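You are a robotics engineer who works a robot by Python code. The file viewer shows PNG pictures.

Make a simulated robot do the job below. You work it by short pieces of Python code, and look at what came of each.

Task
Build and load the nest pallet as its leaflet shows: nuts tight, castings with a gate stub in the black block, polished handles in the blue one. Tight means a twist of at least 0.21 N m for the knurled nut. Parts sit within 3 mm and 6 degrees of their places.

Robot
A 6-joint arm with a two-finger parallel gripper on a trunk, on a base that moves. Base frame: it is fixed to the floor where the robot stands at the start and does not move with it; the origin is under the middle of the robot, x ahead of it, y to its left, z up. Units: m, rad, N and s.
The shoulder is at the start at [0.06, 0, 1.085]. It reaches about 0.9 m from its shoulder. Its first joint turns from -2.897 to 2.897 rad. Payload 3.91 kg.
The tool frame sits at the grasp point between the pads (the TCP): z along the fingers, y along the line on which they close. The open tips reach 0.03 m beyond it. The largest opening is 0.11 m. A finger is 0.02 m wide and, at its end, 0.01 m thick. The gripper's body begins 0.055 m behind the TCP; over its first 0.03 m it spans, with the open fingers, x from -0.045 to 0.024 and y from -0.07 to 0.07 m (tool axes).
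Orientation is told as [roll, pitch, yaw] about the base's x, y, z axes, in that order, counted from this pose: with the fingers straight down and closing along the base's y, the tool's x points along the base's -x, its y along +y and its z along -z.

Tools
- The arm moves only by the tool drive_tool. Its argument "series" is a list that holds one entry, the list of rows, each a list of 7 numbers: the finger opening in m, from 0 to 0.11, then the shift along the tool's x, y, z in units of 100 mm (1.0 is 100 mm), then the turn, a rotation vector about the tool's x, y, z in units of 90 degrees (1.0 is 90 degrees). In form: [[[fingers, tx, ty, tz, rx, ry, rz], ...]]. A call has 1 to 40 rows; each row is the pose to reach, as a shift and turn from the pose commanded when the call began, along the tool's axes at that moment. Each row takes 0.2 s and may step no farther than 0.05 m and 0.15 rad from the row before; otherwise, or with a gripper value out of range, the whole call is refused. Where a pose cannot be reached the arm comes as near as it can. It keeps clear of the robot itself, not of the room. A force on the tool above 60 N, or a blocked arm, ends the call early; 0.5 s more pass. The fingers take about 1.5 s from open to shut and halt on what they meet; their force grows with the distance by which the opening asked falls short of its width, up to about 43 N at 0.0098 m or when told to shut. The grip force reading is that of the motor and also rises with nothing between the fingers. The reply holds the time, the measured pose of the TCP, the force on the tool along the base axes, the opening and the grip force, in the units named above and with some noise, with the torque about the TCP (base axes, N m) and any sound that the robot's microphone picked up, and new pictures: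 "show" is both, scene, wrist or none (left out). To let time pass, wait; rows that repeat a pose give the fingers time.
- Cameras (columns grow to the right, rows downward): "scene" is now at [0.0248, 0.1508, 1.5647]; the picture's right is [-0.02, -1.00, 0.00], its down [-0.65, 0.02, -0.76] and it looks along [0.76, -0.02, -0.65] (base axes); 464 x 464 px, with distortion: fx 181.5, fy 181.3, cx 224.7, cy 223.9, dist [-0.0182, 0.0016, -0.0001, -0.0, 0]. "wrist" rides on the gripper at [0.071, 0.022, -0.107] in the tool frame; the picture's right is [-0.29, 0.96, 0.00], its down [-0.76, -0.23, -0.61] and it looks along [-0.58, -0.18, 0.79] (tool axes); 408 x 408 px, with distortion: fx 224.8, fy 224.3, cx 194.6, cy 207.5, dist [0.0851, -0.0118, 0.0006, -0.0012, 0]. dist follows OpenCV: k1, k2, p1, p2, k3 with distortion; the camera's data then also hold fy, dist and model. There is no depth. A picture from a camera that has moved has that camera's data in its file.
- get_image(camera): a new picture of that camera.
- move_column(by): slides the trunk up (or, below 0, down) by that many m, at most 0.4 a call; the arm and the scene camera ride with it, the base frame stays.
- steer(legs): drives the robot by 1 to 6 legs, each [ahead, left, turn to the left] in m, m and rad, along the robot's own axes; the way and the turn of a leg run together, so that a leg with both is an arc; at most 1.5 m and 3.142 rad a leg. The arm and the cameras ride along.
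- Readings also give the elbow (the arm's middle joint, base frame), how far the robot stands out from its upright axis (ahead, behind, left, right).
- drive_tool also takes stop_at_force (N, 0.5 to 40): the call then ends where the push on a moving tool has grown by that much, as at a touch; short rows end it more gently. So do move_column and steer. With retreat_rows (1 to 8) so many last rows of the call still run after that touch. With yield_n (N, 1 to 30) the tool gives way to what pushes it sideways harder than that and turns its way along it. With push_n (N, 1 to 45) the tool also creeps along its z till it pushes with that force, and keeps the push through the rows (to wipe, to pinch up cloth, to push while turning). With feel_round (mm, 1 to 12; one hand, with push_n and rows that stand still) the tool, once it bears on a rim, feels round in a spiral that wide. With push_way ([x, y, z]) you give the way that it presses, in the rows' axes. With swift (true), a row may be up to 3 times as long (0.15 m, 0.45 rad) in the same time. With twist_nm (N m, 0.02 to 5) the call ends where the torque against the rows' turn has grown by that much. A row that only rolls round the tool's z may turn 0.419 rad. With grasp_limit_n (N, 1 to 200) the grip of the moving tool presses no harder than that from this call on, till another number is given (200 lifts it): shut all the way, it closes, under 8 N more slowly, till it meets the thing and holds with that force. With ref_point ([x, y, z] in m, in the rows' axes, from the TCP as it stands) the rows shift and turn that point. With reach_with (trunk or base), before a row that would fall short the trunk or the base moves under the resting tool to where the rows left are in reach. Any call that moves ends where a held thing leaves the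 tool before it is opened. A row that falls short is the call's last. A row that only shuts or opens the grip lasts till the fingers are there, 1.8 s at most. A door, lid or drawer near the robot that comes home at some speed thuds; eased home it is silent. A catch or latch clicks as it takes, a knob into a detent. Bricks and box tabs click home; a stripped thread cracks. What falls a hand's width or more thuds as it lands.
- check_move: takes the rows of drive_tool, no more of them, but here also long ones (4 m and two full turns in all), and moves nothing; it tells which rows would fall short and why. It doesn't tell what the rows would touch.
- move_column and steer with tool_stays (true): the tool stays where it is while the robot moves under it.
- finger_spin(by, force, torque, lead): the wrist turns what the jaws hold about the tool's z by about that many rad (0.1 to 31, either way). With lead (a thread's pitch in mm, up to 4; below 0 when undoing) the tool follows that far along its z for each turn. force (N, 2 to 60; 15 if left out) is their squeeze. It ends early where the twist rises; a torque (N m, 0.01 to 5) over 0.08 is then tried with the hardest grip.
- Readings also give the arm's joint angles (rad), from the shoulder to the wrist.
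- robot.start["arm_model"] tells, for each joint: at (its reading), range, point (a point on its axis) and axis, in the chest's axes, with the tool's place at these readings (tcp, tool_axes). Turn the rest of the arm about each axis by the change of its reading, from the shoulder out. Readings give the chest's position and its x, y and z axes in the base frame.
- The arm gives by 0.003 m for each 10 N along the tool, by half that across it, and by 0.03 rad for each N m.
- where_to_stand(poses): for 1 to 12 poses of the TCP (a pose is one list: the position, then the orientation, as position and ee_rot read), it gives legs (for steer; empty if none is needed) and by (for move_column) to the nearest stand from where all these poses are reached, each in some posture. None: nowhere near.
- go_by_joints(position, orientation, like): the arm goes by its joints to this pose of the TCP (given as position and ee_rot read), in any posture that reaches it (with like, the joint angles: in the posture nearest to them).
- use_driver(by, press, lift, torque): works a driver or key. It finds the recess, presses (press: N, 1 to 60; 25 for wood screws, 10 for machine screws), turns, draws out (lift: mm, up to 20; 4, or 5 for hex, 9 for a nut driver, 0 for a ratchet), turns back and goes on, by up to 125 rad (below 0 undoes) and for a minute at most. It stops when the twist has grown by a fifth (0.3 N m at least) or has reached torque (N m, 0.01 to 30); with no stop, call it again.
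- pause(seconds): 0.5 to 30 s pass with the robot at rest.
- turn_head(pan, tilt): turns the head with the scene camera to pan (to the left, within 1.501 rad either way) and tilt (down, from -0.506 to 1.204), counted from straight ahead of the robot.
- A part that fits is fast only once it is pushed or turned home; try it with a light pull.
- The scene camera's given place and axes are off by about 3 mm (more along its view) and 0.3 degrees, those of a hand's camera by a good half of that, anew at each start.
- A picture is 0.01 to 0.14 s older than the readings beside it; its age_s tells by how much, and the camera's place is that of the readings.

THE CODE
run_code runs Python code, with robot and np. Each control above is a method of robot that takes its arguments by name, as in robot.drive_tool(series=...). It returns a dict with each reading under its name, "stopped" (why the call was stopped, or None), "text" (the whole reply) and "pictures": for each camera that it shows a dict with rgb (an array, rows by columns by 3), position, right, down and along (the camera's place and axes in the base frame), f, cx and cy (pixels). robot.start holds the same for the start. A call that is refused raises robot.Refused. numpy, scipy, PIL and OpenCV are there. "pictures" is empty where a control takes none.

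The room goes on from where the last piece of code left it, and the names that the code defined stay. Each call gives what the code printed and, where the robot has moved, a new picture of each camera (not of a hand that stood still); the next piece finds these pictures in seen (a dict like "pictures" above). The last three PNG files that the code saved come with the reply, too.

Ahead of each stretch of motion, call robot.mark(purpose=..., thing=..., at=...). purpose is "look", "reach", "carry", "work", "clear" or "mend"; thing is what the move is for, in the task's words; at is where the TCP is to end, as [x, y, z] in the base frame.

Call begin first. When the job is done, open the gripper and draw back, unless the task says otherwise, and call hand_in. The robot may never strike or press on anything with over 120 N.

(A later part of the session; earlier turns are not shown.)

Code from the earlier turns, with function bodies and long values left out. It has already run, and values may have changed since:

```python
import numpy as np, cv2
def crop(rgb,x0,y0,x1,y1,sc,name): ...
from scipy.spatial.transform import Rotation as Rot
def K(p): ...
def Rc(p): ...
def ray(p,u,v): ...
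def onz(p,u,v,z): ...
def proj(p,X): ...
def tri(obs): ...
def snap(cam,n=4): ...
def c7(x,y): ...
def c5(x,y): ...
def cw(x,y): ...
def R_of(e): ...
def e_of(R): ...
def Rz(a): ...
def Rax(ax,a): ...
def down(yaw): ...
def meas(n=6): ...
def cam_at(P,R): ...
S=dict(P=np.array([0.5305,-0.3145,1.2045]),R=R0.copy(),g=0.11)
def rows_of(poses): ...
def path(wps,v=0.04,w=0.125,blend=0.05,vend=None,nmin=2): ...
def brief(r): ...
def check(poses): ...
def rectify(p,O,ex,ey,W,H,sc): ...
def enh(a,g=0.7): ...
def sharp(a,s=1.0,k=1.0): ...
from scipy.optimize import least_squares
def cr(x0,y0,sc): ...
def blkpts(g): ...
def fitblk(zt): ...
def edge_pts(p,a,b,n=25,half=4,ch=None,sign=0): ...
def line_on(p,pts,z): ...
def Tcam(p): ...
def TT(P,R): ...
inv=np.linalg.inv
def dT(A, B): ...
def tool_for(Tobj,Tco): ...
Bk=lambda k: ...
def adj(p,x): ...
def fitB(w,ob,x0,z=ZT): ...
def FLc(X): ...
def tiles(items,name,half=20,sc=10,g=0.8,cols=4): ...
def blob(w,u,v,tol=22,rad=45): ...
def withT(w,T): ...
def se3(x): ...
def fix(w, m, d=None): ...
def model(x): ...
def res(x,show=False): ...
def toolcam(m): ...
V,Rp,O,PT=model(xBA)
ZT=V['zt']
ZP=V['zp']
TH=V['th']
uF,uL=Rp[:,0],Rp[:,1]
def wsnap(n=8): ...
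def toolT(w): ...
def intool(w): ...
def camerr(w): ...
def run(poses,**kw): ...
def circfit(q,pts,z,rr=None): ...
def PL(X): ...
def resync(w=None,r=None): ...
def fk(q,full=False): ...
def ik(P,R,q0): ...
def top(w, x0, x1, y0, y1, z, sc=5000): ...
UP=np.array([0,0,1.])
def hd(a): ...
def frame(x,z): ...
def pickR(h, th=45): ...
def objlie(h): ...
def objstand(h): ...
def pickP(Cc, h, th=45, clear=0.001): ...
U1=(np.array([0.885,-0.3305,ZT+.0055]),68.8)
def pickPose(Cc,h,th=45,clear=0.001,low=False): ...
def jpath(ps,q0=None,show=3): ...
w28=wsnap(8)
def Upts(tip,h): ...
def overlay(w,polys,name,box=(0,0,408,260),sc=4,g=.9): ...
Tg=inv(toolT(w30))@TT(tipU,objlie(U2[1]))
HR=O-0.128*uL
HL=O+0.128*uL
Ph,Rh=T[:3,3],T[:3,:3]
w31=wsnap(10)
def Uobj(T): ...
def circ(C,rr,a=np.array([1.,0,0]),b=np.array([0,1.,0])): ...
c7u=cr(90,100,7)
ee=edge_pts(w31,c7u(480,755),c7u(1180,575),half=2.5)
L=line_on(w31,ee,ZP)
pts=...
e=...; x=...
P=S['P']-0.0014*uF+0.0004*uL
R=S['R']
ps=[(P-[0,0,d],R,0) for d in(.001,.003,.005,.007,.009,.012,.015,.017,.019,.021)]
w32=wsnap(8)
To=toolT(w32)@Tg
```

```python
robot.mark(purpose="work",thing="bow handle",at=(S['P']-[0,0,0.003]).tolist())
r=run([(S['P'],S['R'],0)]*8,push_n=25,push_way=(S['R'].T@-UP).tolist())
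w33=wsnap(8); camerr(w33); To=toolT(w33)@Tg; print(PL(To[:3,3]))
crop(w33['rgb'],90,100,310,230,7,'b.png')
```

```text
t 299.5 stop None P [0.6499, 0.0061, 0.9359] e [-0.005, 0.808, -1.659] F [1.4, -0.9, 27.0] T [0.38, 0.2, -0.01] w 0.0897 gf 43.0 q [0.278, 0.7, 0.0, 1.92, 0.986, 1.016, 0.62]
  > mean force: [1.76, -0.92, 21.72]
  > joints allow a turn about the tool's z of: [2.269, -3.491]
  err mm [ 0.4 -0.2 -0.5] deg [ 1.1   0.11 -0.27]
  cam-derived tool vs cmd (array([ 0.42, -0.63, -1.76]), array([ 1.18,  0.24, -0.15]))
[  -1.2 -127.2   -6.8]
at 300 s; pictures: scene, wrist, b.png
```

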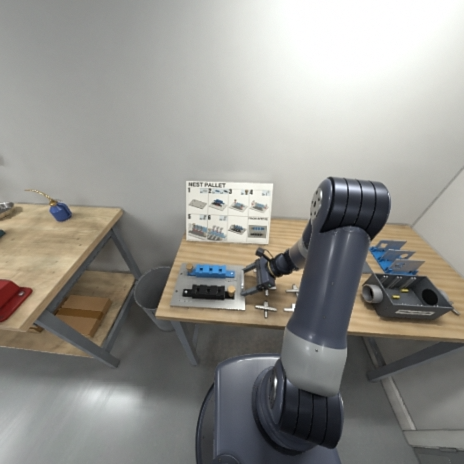

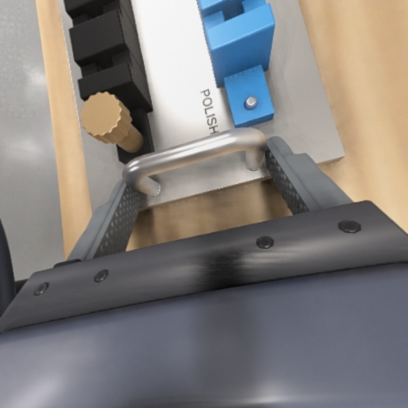

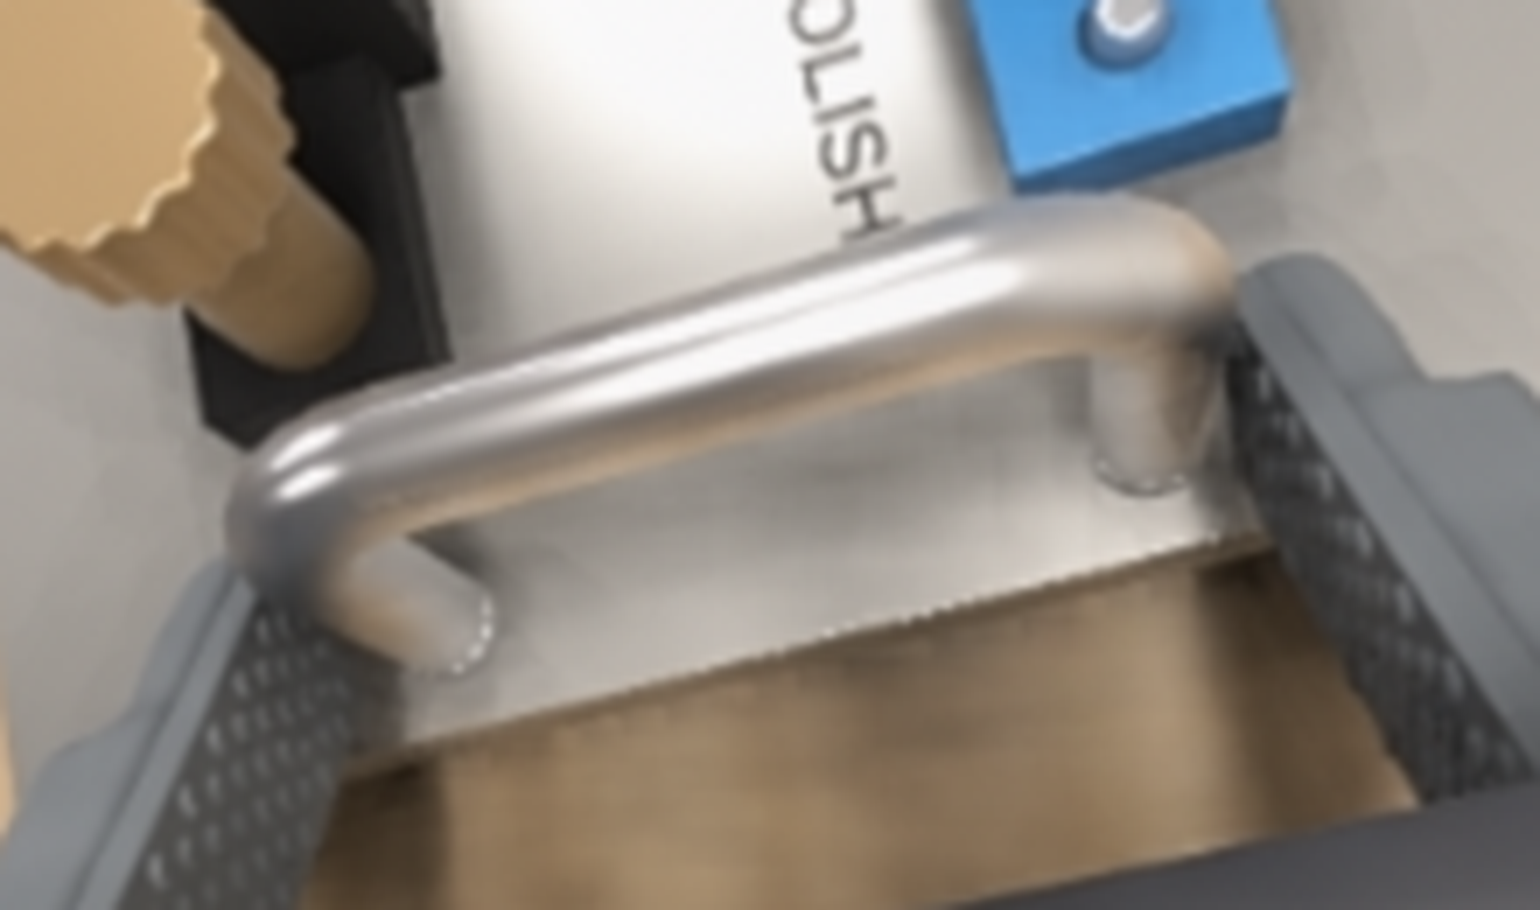

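```python
def shoulders(w,cc,arcs,zs):
    for zz in zs:
        out=[]
        for pts in arcs:
            pp=[cc(*a) for a in pts]; f=lambda x:[np.linalg.norm(onz(w,*u,ZP+zz)[:2]-x)-.006 for u in pp]
            m=onz(w,*np.mean(pp,0),ZP+zz); m=m+0.004*(np.array(w['position'])-m)*[1,1,0]/np.linalg.norm((np.array(w['position'])-m)[:2])*-1
            o=least_squares(f,m[:2]); out.append(PL([*o.x,ZP+zz]))
        print(zz,out,'span',np.linalg.norm(out[0]-out[1]).round(1))
shoulders(w33,c7u,[[(415,665),(450,675),(482,655),(494,620),(487,595)],[(1093,455),(1112,483),(1143,495),(1175,485),(1195,460)]],(0,.002,.004))
print('pin',PL(onz(w33,*c7u(1128,10),ZP+V['hp'])))
P=S['P'].copy()
r=run([(P+[0,0,d],S['R'],0) for d in(.003,.006,.0075,.0075,.0075)])
```

```text
0 [array([ -42. , -125.8,    0. ]), array([  39.2, -126.3,    0. ])] span 81.2
0.002 [array([ -41.4, -126.4,    2. ]), array([  39. , -126.9,    2. ])] span 80.4
0.004 [array([ -40.7, -126.9,    4. ]), array([  38.8, -127.4,    4. ])] span 79.5
pin [ 46.  -87.4  14.2]
t 300.6 stop None P [0.6499, 0.0062, 0.936] e [-0.006, 0.806, -1.657] F [1.2, -1.1, 0.0] T [0.38, 0.13, 0.0] w 0.0897 gf 43.1 q [0.278, 0.693, 0.0, 1.923, 0.984, 1.012, 0.621]
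  > mean force: [1.27, -1.83, -0.39]
  > joints allow a turn about the tool's z of: [2.269, -3.491]
  err mm [ 0.4 -0.1 -7.9] deg [ 0.99  0.16 -0.12]
at 301 s; pictures: scene, wrist
```

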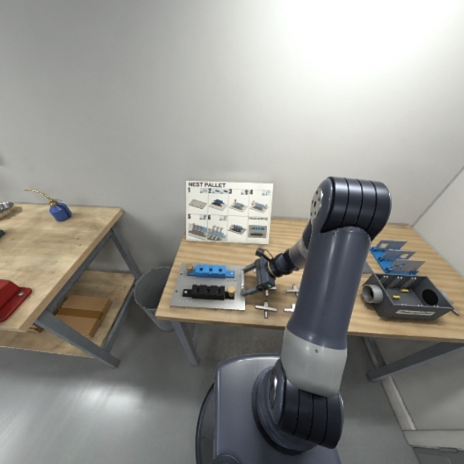

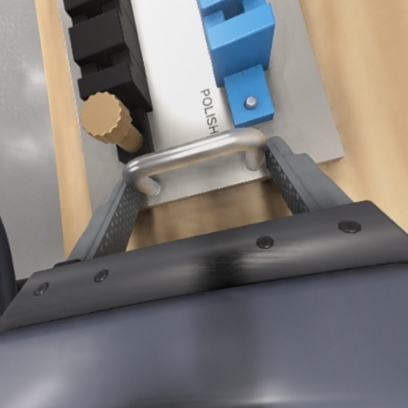

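```python
P=S['P'].copy()
r=run([(P+[0,0,d],S['R'],0) for d in(.0015,.0015,.0015)])
w34=wsnap(8); print(PL((toolT(w34)@Tg)[:3,3]))
crop(sharp(w34['rgb']),130,165,180,205,20,'a.png'); crop(sharp(w34['rgb']),230,140,280,180,20,'b.png')
```

```text
t 301.3 stop None P [0.6499, 0.0062, 0.9361] e [-0.005, 0.8, -1.657] F [2.9, -2.4, -2.9] T [0.29, 0.14, -0.03] w 0.0897 gf 42.5 q [0.276, 0.691, 0.0, 1.925, 0.983, 1.011, 0.625]
  > mean force: [1.65, -2.24, -3.03]
  > joints allow a turn about the tool's z of: [2.269, -3.491]
  err mm [ 0.4 -0.1 -9.3] deg [ 0.64  0.15 -0.16]
[   0.1 -128.7   -6.7]
at 301 s; pictures: scene, wrist, a.png, b.png
```

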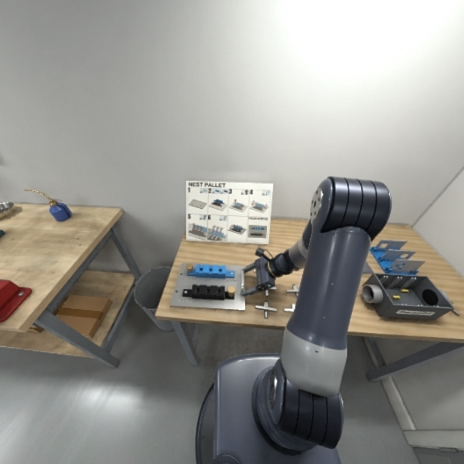

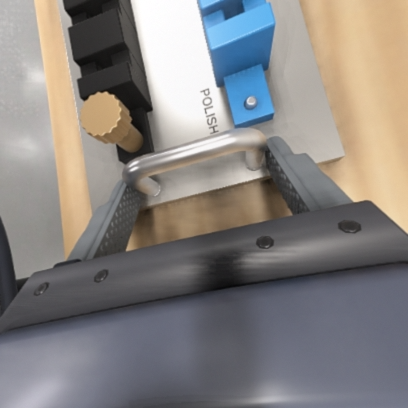

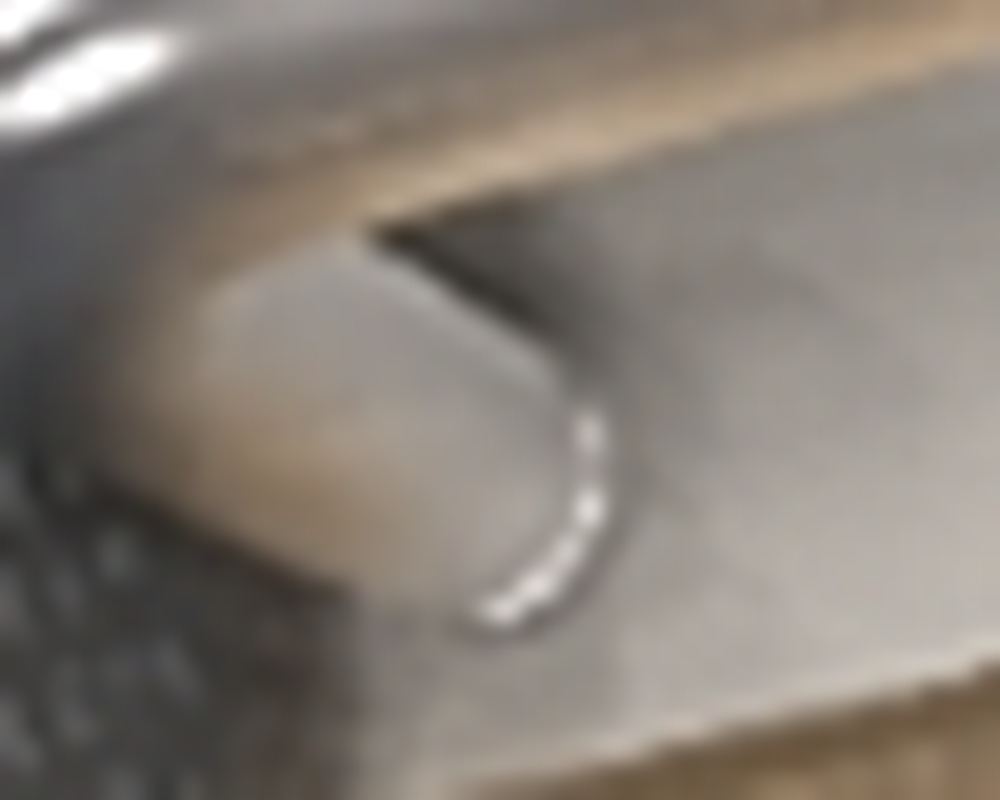

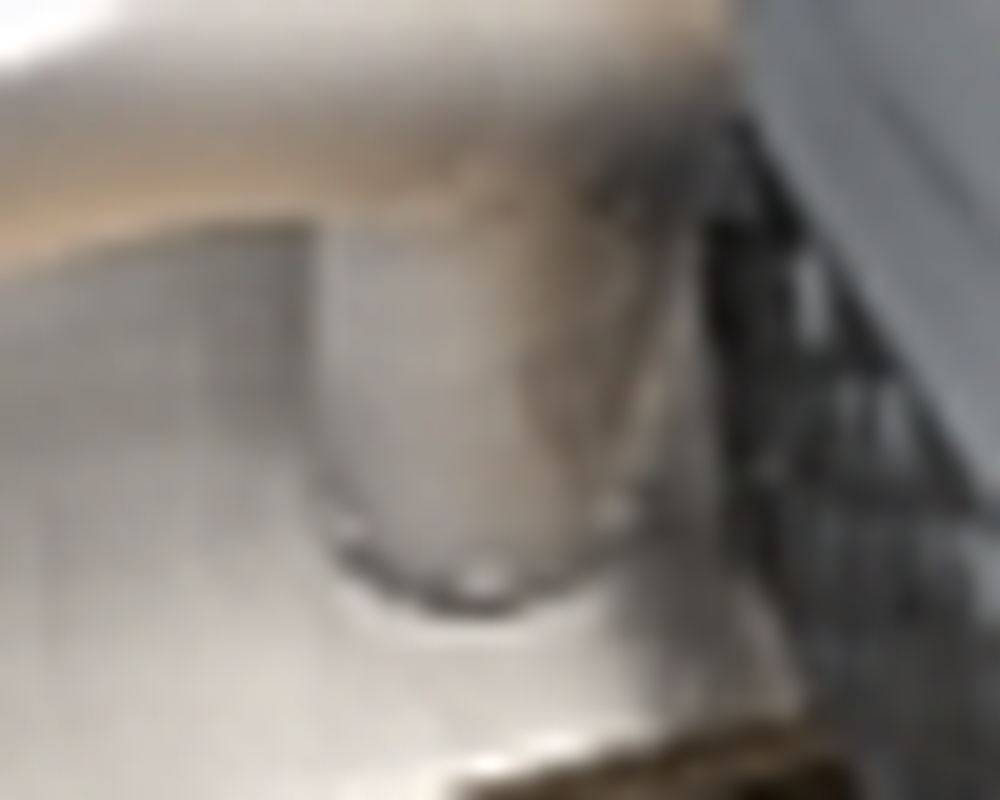

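```python
S['P']=np.array([0.6499,0.0061,0.9375])
tip,h=U1
for th in(45,42,40):
    Pg,Rg=pickPose(tip-0.035*hd(h),h,th,0.0015); q,ok=ik(Pg,Rg,[.7,1.4,0,.3,.7,1.7,1.2]); Tg_=inv(TT(Pg,Rg))@TT(tip+[0,0,.0015],objlie(h))
    T=TT(HL-[0,0,.007],objstand(TH))@inv(Tg_); q2_,ok2=ik(T[:3,3],T[:3,:3],[-.9,1.2,0,.75,-.4,1.9,2.5]); q3_,ok3=ik(T[:3,3]+[0,0,.06],T[:3,:3],q2_)
    print(th,Pg,q.round(2),ok,q2_.round(2),ok2,q3_.round(2),ok3)
    check([(Pg,Rg,0.11)])
overlay(w28,[Upts(U1[0]+[0,0,.0015],U1[1])],'a.png',box=(0,150,150,240),sc=8)
```

```text
45 [ 0.8672 -0.3763  0.9074] [0.74 1.57 0.   0.1  0.74 1.76 1.24] True [-0.91  1.22  0.    0.76 -0.42  1.84  2.59] True [-0.91  1.13  0.    0.74 -0.43  1.93  2.54] True
every row is in reach
42 [ 0.8678 -0.3749  0.9081] [0.73 1.53 0.   0.16 0.69 1.71 1.22] True [-0.92  1.25  0.    0.71 -0.44  1.89  2.58] True [-0.92  1.16  0.    0.7  -0.46  1.98  2.54] True
every row is in reach
40 [ 0.8681 -0.374   0.9085] [0.72 1.5  0.   0.2  0.65 1.69 1.22] True [-0.92  1.28  0.    0.68 -0.46  1.93  2.58] True [-0.92  1.19  0.    0.68 -0.48  2.02  2.53] False
every row is in reach
at 301 s; pictures: scene, wrist, a.png
```

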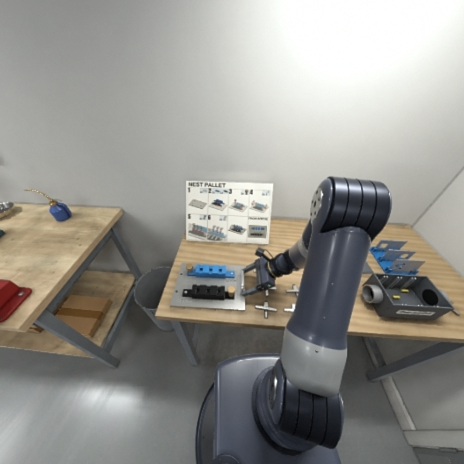

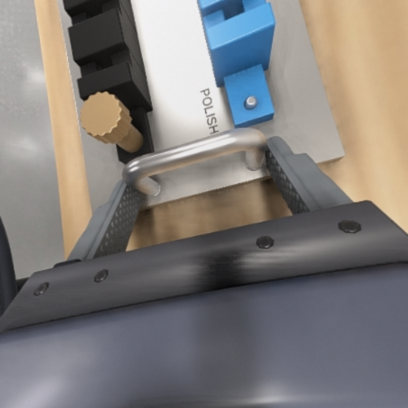

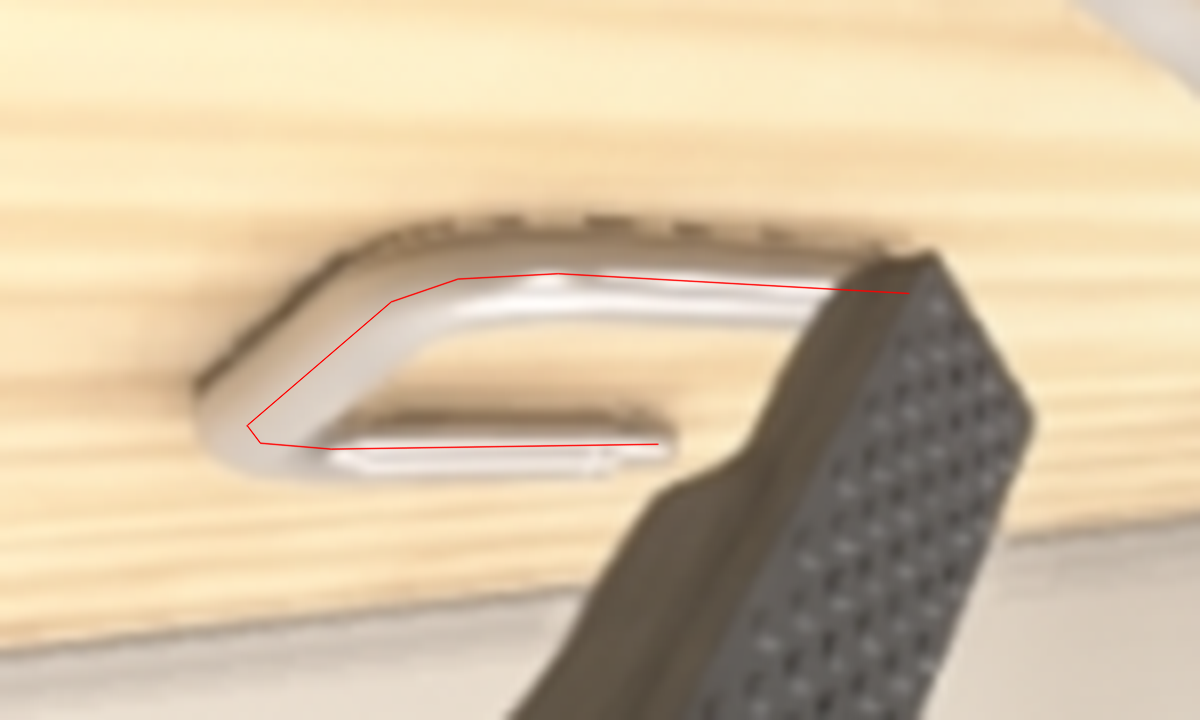

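```python
robot.mark(purpose="clear",thing="bow handle",at=(S['P']+[0,-0.03,0.04]).tolist())
r=run([(S['P']-[0,0,0.0012],S['R'],0.11)])
Pg,Rg=pickPose(tip-0.035*hd(h),h,43,0.0015)
robot.mark(purpose="reach",thing="second bow handle",at=Pg.tolist())
ps=path([(S['P']-0.03*uL+[0,0,0.045],S['R'],0.11),(Pg+[-0.012,0.012,0.075],Rg,0.11),(Pg+[0,0,0.035],Rg,0.11)],blend=[0.03,0.03]); print(len(ps))
r=run(ps)
w35=wsnap(8); camerr(w35)
overlay(w35,[Upts(U1[0]+[0,0,.0015],U1[1])],'a.png',box=(90,100,310,250),sc=7)
```

```text
t 302.0 stop None P [0.65, 0.0059, 0.9345] e [-0.005, 0.793, -1.656] F [-0.7, 0.1, 0.9] T [-0.01, 0.0, -0.01] w 0.1098 gf 0.0 q [0.271, 0.688, 0.0, 1.925, 0.977, 1.002, 0.632]
  > joints allow a turn about the tool's z of: [2.269, -3.491]
  err mm [ 0.1 -0.2 -1.8] deg [ 0.24  0.18 -0.1 ]
14
t 305.6 stop None P [0.8683, -0.3765, 0.9396] e [-0.01, 0.752, -1.944] F [0.7, 0.4, 1.4] T [-0.02, 0.0, 0.0] w 0.1098 gf 0.1 q [0.728, 1.489, 0.0, 0.155, 0.709, 1.763, 1.257]
  > joints allow a turn about the tool's z of: [1.745, -4.189]
  err mm [ 0.7 -1.1 -3.3] deg [0.23 0.36 0.21]
  cam-derived tool vs cmd (array([-0.5 , -1.1 , -2.45]), array([0.3 , 0.15, 0.14]))
at 306 s; pictures: scene, wrist, a.png
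```

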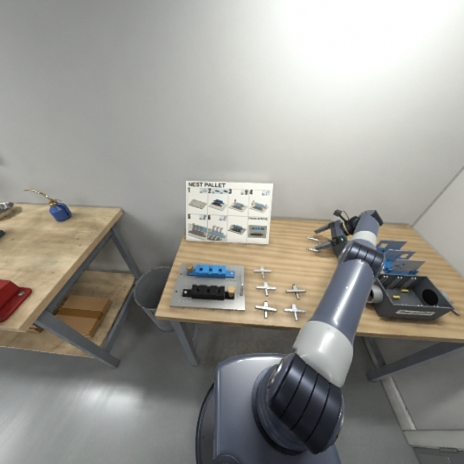

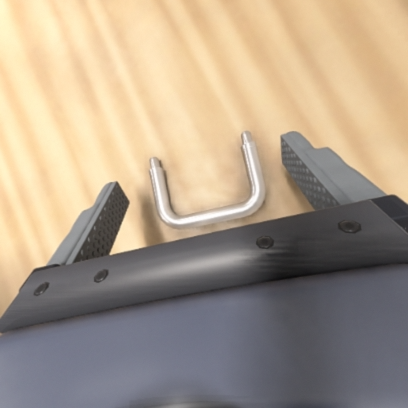

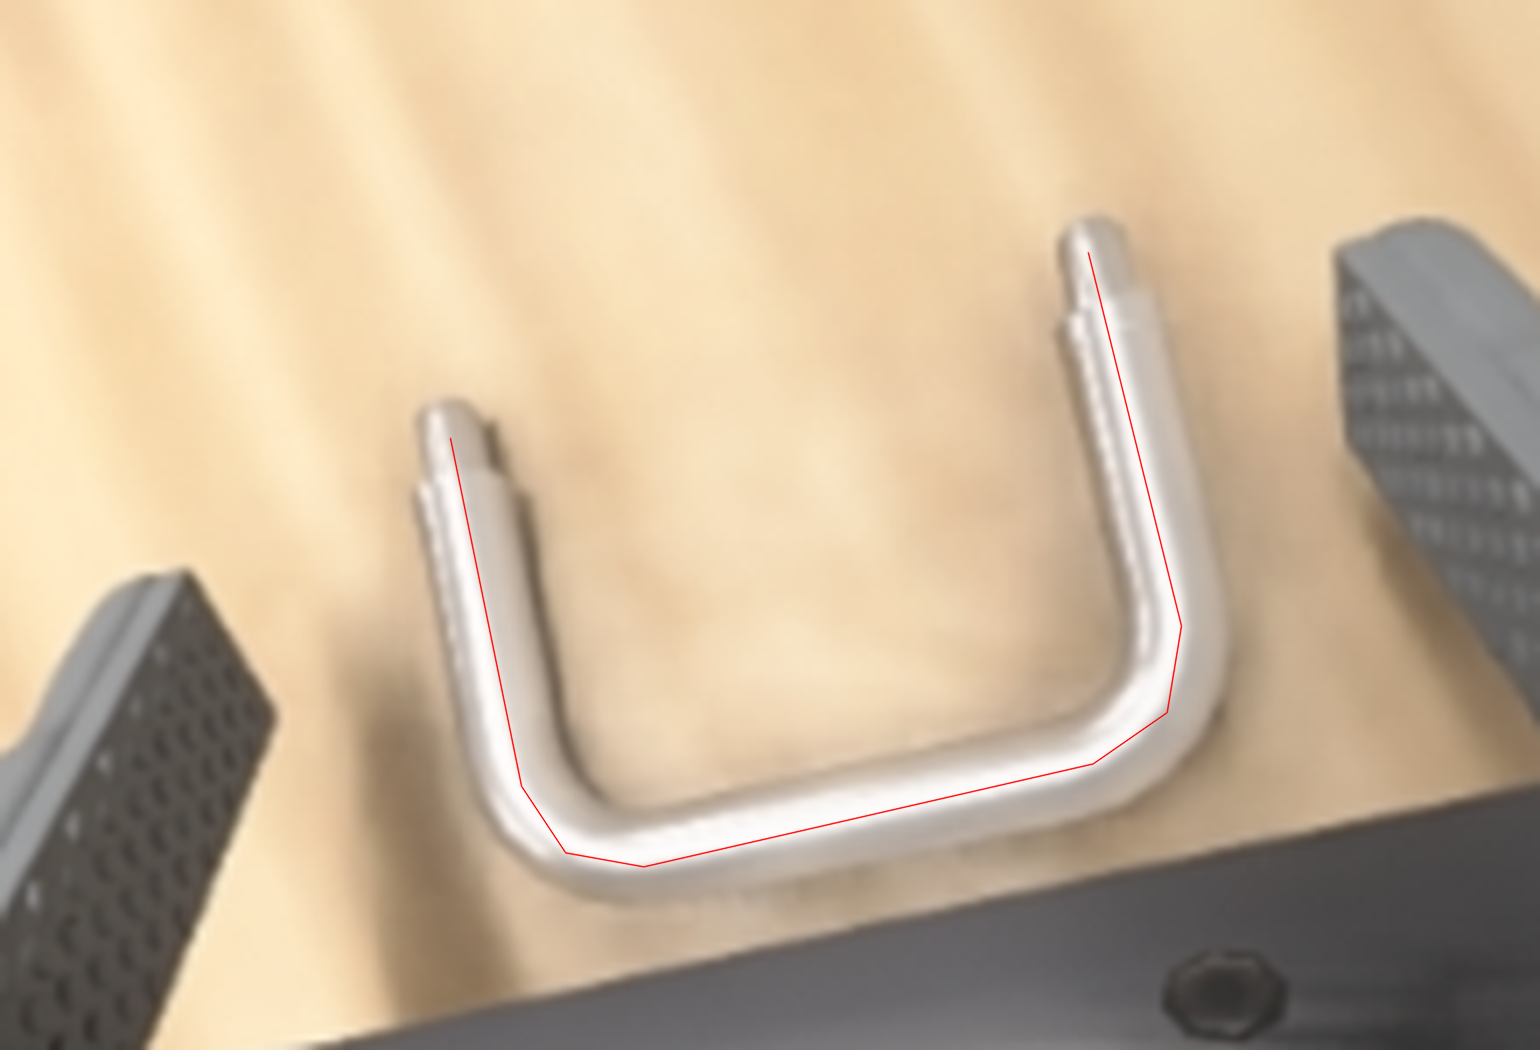

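```python
S['P']=S['P']+[0,-0.0008,-0.0022]; S['R']=Rot.from_rotvec(np.radians([.25,.2,.1])).as_matrix()@S['R']
zc=ZT+.0065
tl,tr,sl_,sr,bm=[onz(w35,*c7u(*a),zc) for a in[(447,398),(1093,216),(468,479),(1110,305),(870,812)]]
b=(tr-tl+sr-sl_)/2; h=np.degrees(np.arctan2(b[1],b[0]))+90; h=h if abs(h-69)<90 else h-180; h=(h+180)%360-180
tipm=(tl+tr)/2; print(h,np.linalg.norm(b),tipm,((sl_+sr)/2-tipm)@hd(h),(bm-tipm)@hd(h))
h1=h; tip1=tipm
Pg,Rg=pickPose(tip1-0.040*hd(h1),h1,43,0.0015)
ps=path([(Pg+[0,0,0.012],Rg,0.106),(Pg-[0,0,0.003],Rg,0.104)],v=0.008,blend=0.008); print(len(ps))
r=run(ps,stop_at_force=3)
w36=wsnap(8); camerr(w36); T=toolT(w36); print('corner z',(T@[-.01,.052,.03,1])[2],(T@[-.01,-.052,.03,1])[2],ZT)
```

```text
68.04087001138589 0.08051933047913161 [ 0.8877 -0.3265  0.8841] -0.010794681906376582 -0.06237443133687913
7
t 307.9 stop stopped in row 7: the force on the tool changed by as much as was asked; the commanded pose now lies on the row's line, as far along as the tool got P [0.8662, -0.3748, 0.9093] e [0.0, 0.754, -1.961] F [-1.0, 1.4, -0.2] T [0.03, -0.03, -0.01] w 0.1041 gf 0.1 q [0.73, 1.497, 0.0, 0.23, 0.705, 1.682, 1.213]
  > joints allow a turn about the tool's z of: [1.745, -4.189]
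  > stopped in row 7: the force on the tool changed by as much as was asked; the commanded pose now lies on the row's line, as far along as the tool got
  err mm [-1.6  1.   0. ] deg [ 0.19 -0.08 -0.4 ]
  cam-derived tool vs cmd (array([-0.7 ,  0.91, -0.12]), array([ 0.18,  0.1 , -0.31]))
corner z 0.8803002822656865 0.8805974256368987 0.8776390141383996
at 308 s; pictures: scene, wrist
```

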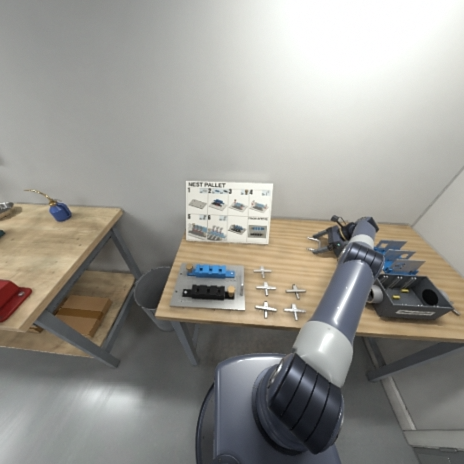

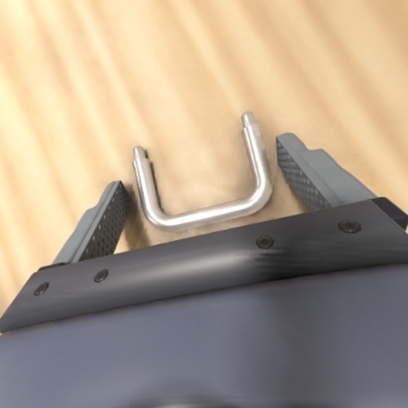

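```python
r=run([(S['P'],S['R'],0.0)])
w37=wsnap(8); camerr(w37); crop(w37['rgb'],90,100,310,250,7,'a.png')
```

```text
t 309.1 stop None P [0.8668, -0.3731, 0.9089] e [-0.002, 0.746, -1.959] F [0.1, -0.6, -0.4] T [0.04, 0.01, 0.01] w 0.0897 gf 42.9 q [0.726, 1.494, 0.0, 0.232, 0.698, 1.677, 1.215]
  > mean force: [0.34, -0.14, 0.63]
  > joints allow a turn about the tool's z of: [1.745, -4.189]
  err mm [-1.   2.7 -0.4] deg [-0.21  0.17 -0.21]
  cam-derived tool vs cmd (array([-0.74,  1.86, -0.69]), array([-0.22,  0.18, -0.39]))
at 309 s; pictures: scene, wrist, a.png
```

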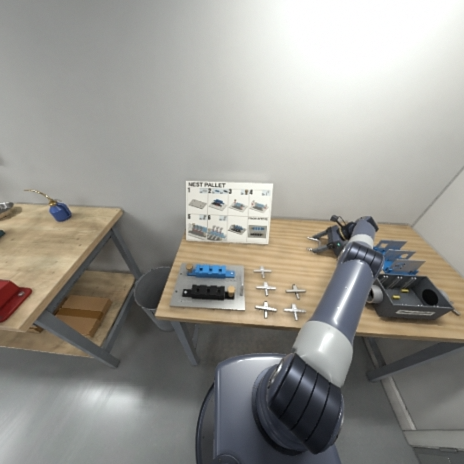

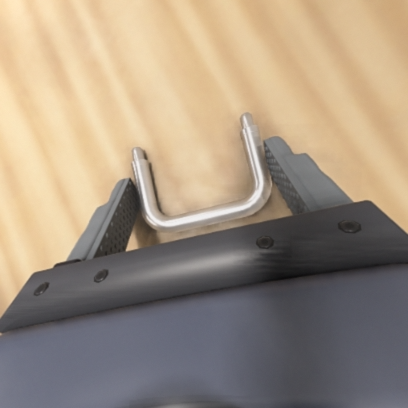

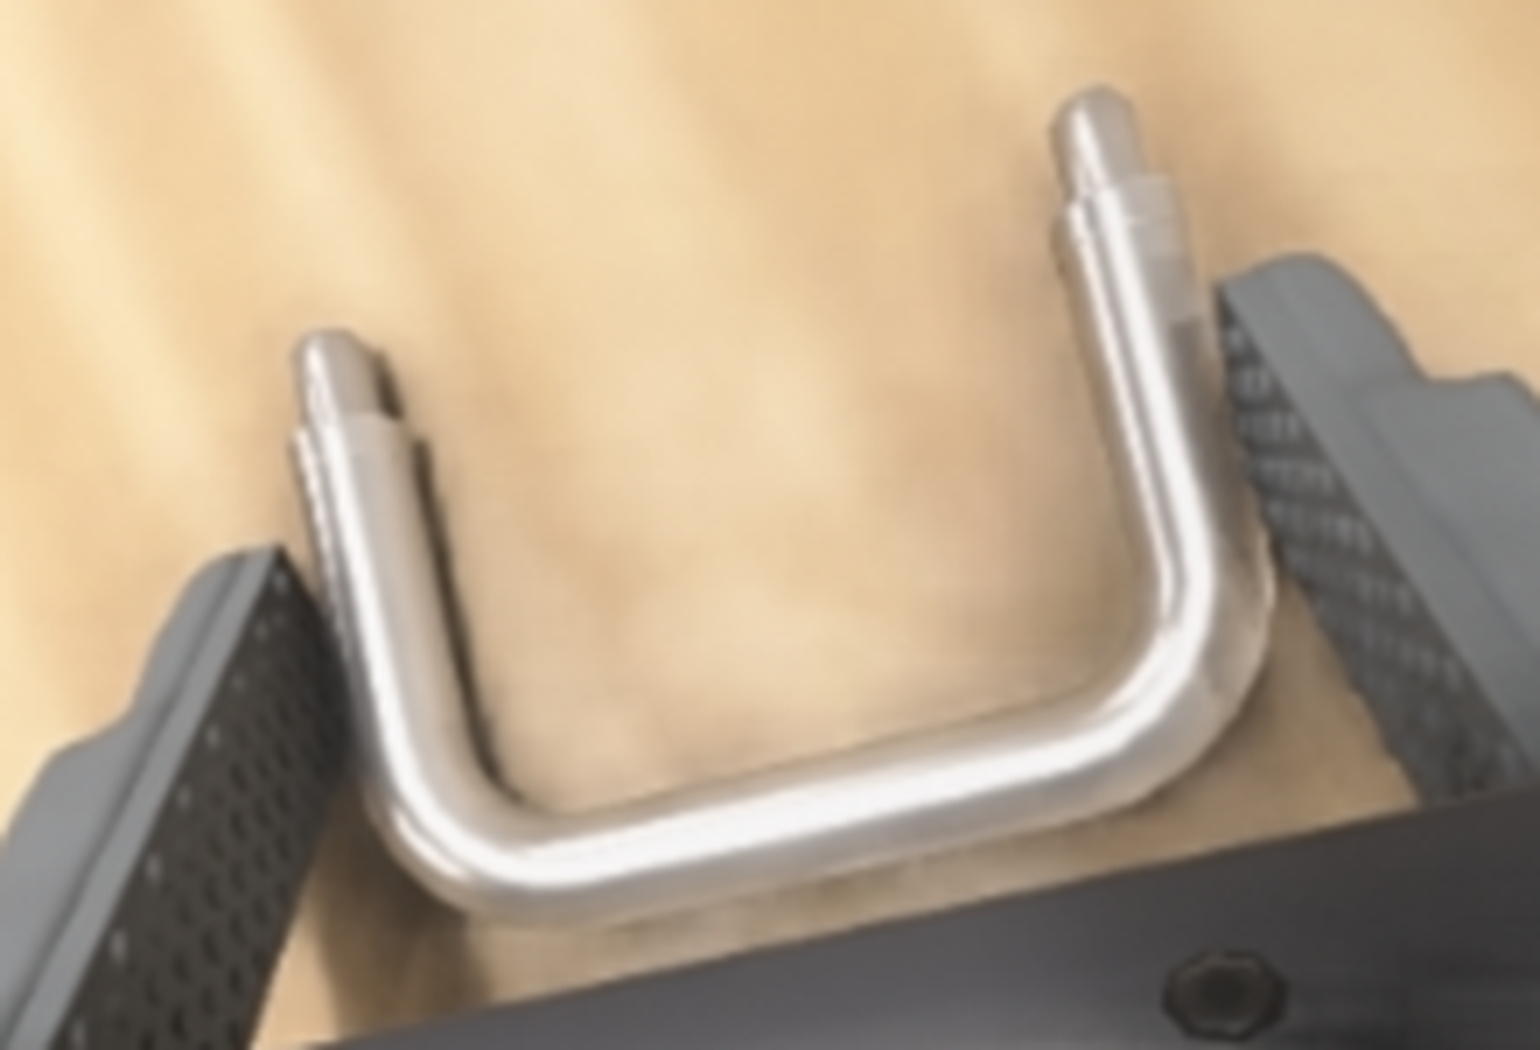

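```python
A=[(327,328),(1095,86),(352,425),(1118,190),(835,806)]
for zc in(ZT+.0055,ZT+.0065,ZT+.0075):
    tl,tr,sl_,sr,bm=[onz(w37,*c7u(*a),zc) for a in A]; print(zc,np.linalg.norm(tr-tl),np.linalg.norm(sr-sl_))
zc=ZT+.007; tl,tr,sl_,sr,bm=[onz(w37,*c7u(*a),zc) for a in A]
b=(tr-tl+sr-sl_)/2; h=np.degrees(np.arctan2(b[1],b[0]))+90; print(h)
Tg=inv(toolT(w37))@TT((tl+tr)/2,objlie(h)); print(Tg.round(4))
def tidy(Tg):
    Tg=Tg.copy(); ax=Tg[:3,2].copy(); ax[1]=0; ax/=np.linalg.norm(ax); xx=np.array([-ax[2],0,ax[0]]); xx*=np.sign(xx@Tg[:3,0]); Tg[:3,:3]=frame(xx,ax); return Tg
Tg=tidy(Tg)
S['P']=S['P']+[-0.0007,0.0012,0]
T=TT(HL+[0,0,0.005],objstand(TH))@inv(Tg); Ph,Rh=T[:3,3],T[:3,:3]; print(Ph,e_of(Rh))
Rv=Rax(uF,7)@Rh; print(Rv[:,2],Rh[:,2])
ps=path([(S['P']+[-0.02,0.02,0.11],S['R'],0),(Ph+[0,0.002,0.07],Rv,0),(Ph,Rh,0)],blend=[0.05,0.02],v=0.045,w=0.135); print(len(ps)); q=jpath(ps,show=2)
print([(PL((TT(P,R)@Tg)[:3,3])).round().tolist() for P,R,g in ps]); check(ps)
```

```text
0.8831390141383996 0.0815629877486972 0.08084027717912413
0.8841390141383996 0.08103123820416315 0.08031323934301085
0.8851390141383996 0.08049948865962911 0.07978620150689768
68.0254041615901
[[ 0.6785  0.0059  0.7345  0.022 ]
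 [-0.0014  0.9999 -0.0065  0.0007]
 [-0.7345  0.0033  0.6786  0.0529]
 [ 0.      0.      0.      1.    ]]
[0.6744 0.3085 0.949 ] [ 0.     -0.8249 -1.6506]
[-0.0515 -0.6443 -0.7631] [-0.0586 -0.7322 -0.6786]
21
0 [ 0.864 -0.371  0.926] [0.73 1.46 0.26 0.7  1.69 1.22] True wrist [ 0.81 -0.5   1.08]
2 [ 0.849 -0.351  1.001] [0.72 1.23 0.5  0.69 1.68 1.21] True wrist [ 0.8  -0.48  1.15]
4 [ 0.825 -0.271  1.019] [0.6  0.93 0.95 0.56 1.42 1.18] True wrist [ 0.78 -0.37  1.19]
6 [ 0.803 -0.185  1.019] [0.42 0.74 1.25 0.42 1.18 1.29] True wrist [ 0.77 -0.26  1.21]
8 [ 0.781 -0.1    1.019] [0.2  0.61 1.44 0.22 1.04 1.53] True wrist [ 0.76 -0.14  1.22]
10 [ 0.759 -0.014  1.019] [-0.07  0.55  1.51 -0.01  1.02  1.87] True wrist [ 0.75 -0.01  1.22]
12 [0.737 0.071 1.019] [-0.34  0.59  1.47 -0.2   1.14  2.19] True wrist [0.73 0.11 1.22]
14 [0.714 0.157 1.019] [-0.58  0.69  1.33 -0.31  1.35  2.41] True wrist [0.72 0.23 1.21]
16 [0.692 0.242 1.019] [-0.78  0.87  1.07 -0.36  1.63  2.52] True wrist [0.7  0.35 1.19]
18 [0.674 0.31  0.993] [-0.91  1.11  0.76 -0.41  1.9   2.55] True wrist [0.69 0.45 1.14]
20 [0.674 0.308 0.949] [-0.92  1.22  0.72 -0.44  1.9   2.57] True wrist [0.69 0.46 1.09]
[[259.0, -461.0, 11.0], [252.0, -455.0, 45.0], [242.0, -442.0, 84.0], [226.0, -408.0, 99.0], [210.0, -369.0, 95.0], [194.0, -330.0, 90.0], [179.0, -292.0, 86.0], [163.0, -254.0, 83.0], [147.0, -216.0, 80.0], [132.0, -179.0, 77.0], [116.0, -142.0, 75.0], [100.0, -105.0, 73.0], [85.0, -68.0, 71.0], [70.0, -31.0, 70.0], [54.0, 5.0, 70.0], [39.0, 42.0, 70.0], [24.0, 78.0, 71.0], [9.0, 115.0, 72.0], [-0.0, 133.0, 48.0], [-0.0, 130.0, 19.0], [0.0, 128.0, 5.0]]
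every row is in reach
at 309 s; pictures: scene, wrist
```

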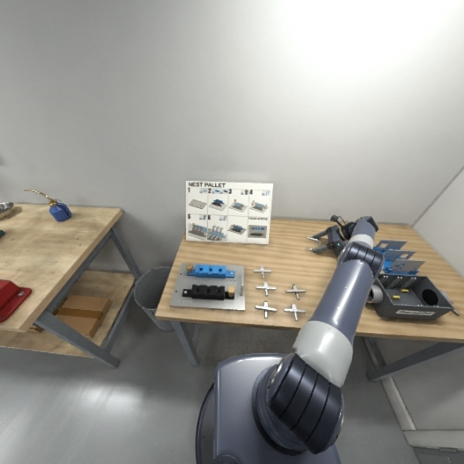

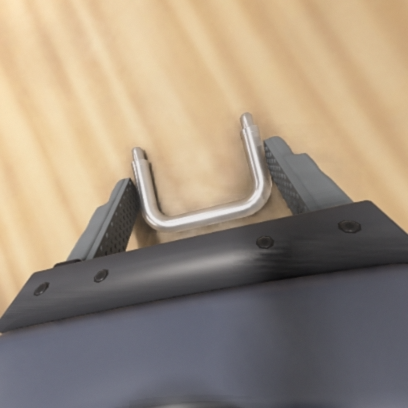

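```python
robot.mark(purpose="carry",thing="second bow handle",at=(Ph-[0,0,0.015]).tolist())
r=run(ps)
w38=wsnap(10); camerr(w38); To=toolT(w38)@Tg; print(PL(To[:3,3]),np.degrees(np.arctan2(To[1,0],To[0,0])),np.degrees(Rp.T@To[:3,2]))
def Uobj(T): return np.array([(T@[0,a,l,1])[:3] for a,l in[(.04,0),(.04,-.049),(.0362,-.0582),(.027,-.062),(-.027,-.062),(-.0362,-.0582),(-.04,-.049),(-.04,0)]])
overlay(w38,[Uobj(To),circ(HL+.04*uF,.0045),circ(HL-.04*uF,.0045)],'a.png',box=(90,80,310,230),sc=7)
crop(w38['rgb'],90,80,310,230,7,'b.png')
```

```text
t 314.3 stop None P [0.6769, 0.3097, 0.946] e [0.002, -0.827, -1.658] F [0.2, -0.3, -0.8] T [-0.02, -0.01, 0.01] w 0.0896 gf 43.1 q [-0.913, 1.23, 0.0, 0.705, -0.438, 1.911, 2.576]
  > joints allow a turn about the tool's z of: [0.349, -5.585]
  err mm [ 2.5  1.2 -3. ] deg [-0.12 -0.07 -0.34]
  cam-derived tool vs cmd (array([ 1.63,  0.22, -3.  ]), array([-0.17, -0.06, -0.46]))
[  1.5 128.2   2.1] 84.97365479336395 [  0.0695  -0.1595 -57.2981]
at 314 s; pictures: scene, wrist, a.png, b.png
```

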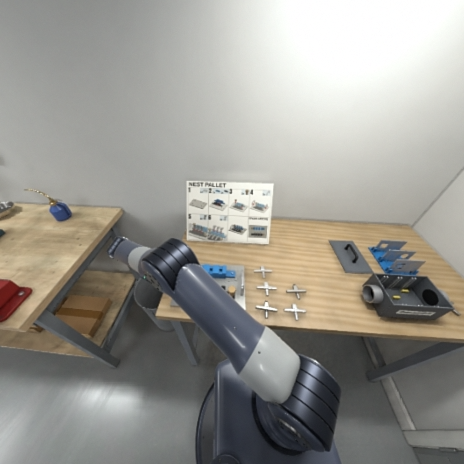

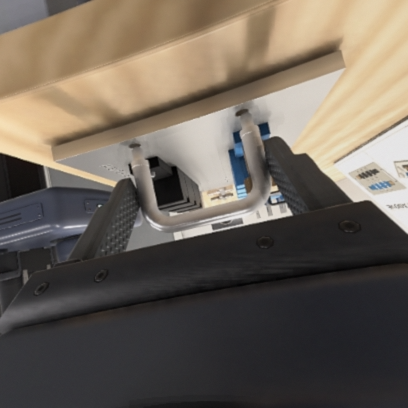

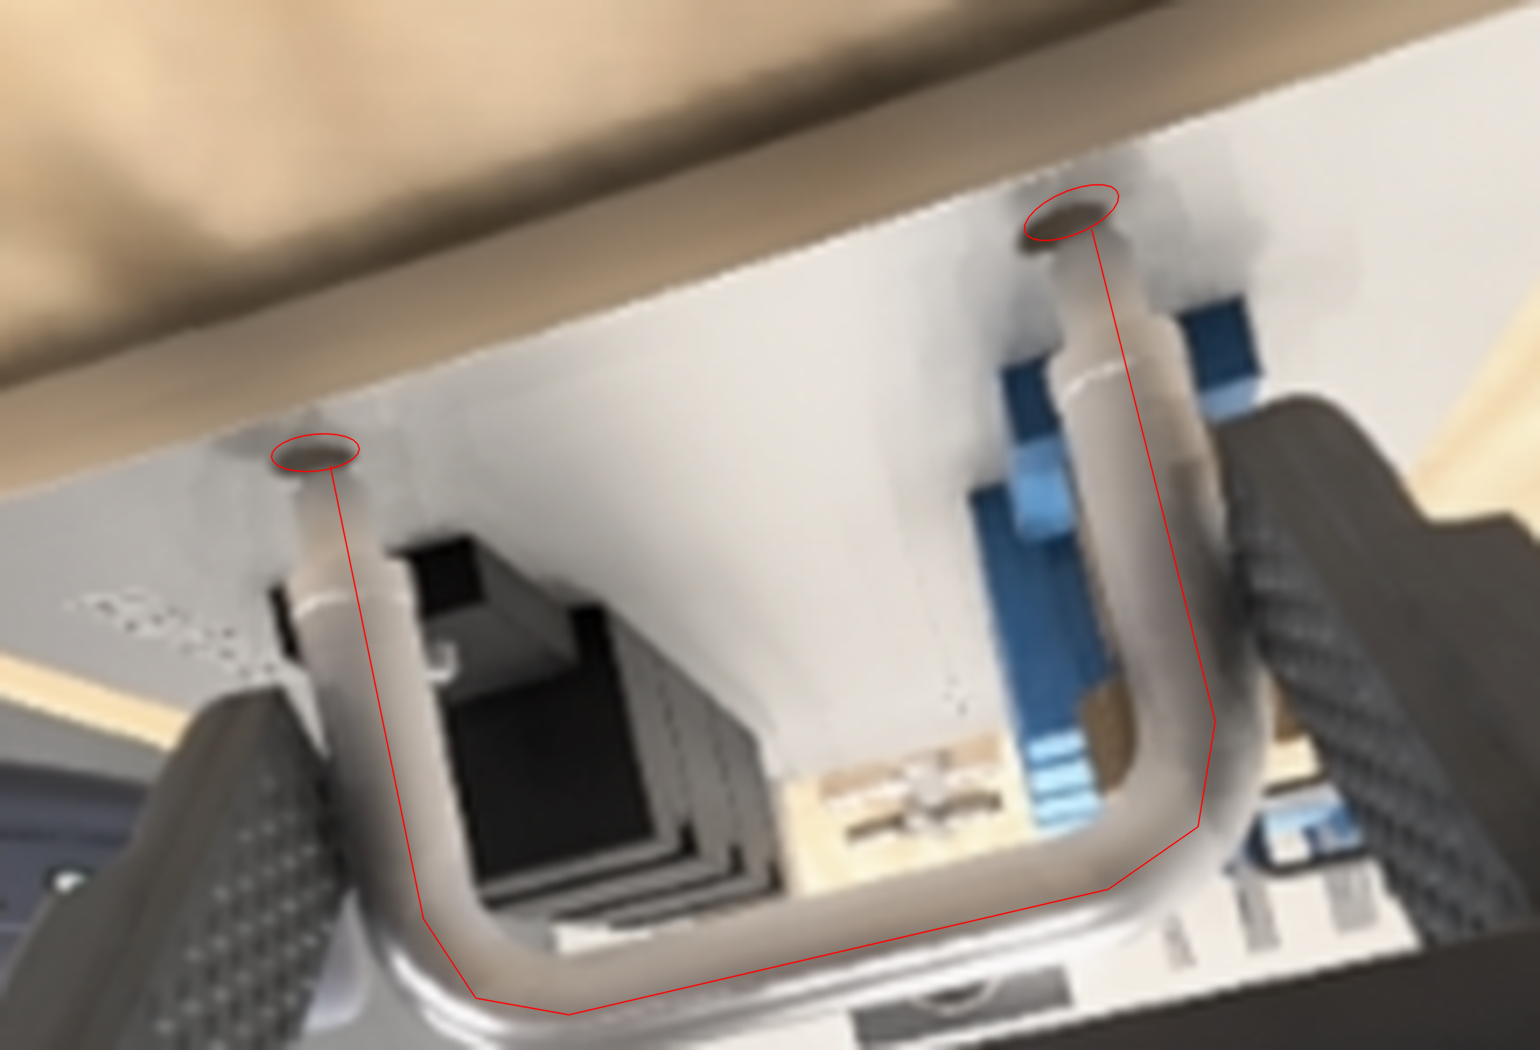

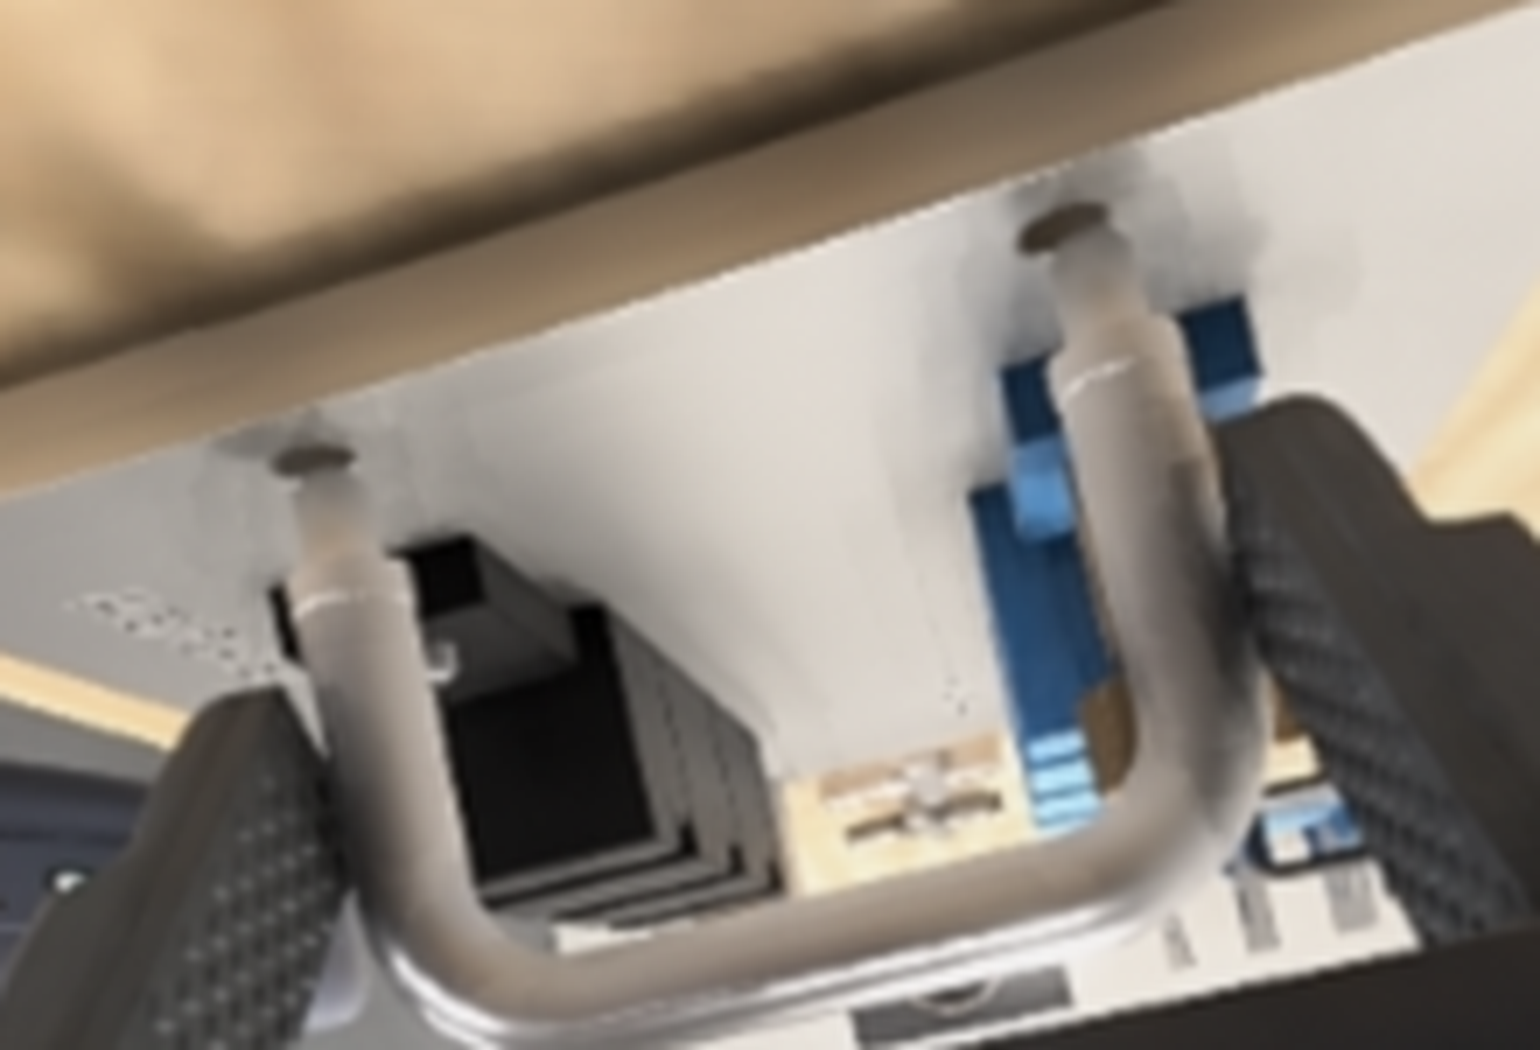

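```python
c7v=cr(90,80,7)
bk=tiles([(w38,55,154),(w38,341,60),(w38,255,128),(w38,150,163)],'a.png',half=19,sc=10)
def PW(f,l,z=0): return O+Rp@np.array([f,l,z])/1000
def locate(w,obs,rot=True):
    def f(x):
        q=withT(w,TT(Tcam(w)[:3,3]+x[:3],Rot.from_rotvec(x[3:]).as_matrix()@Tcam(w)[:3,:3]))
        return np.r_[np.concatenate([(proj(q,X)[0]-uv)/.4 for X,uv in obs]),x[:3]/.002,x[3:]/.002]
    o=least_squares(f,np.zeros(6)); x=o.x; print('  locate: shift mm',(Rp.T@x[:3]*1000).round(1),'deg',np.degrees(x[3:]).round(2),'res px',(o.fun[:-6]*.4).round(1))
    return withT(w,TT(Tcam(w)[:3,3]+x[:3],Rot.from_rotvec(x[3:]).as_matrix()@Tcam(w)[:3,:3]))
print(PL(onz(w38,*c7v(314,459),ZP)),PL(onz(w38,*c7v(1064,227),ZP)))
```

```text
[-40.8 126.7   0. ] [ 39.4 125.6   0. ]
at 314 s; pictures: a.png
```

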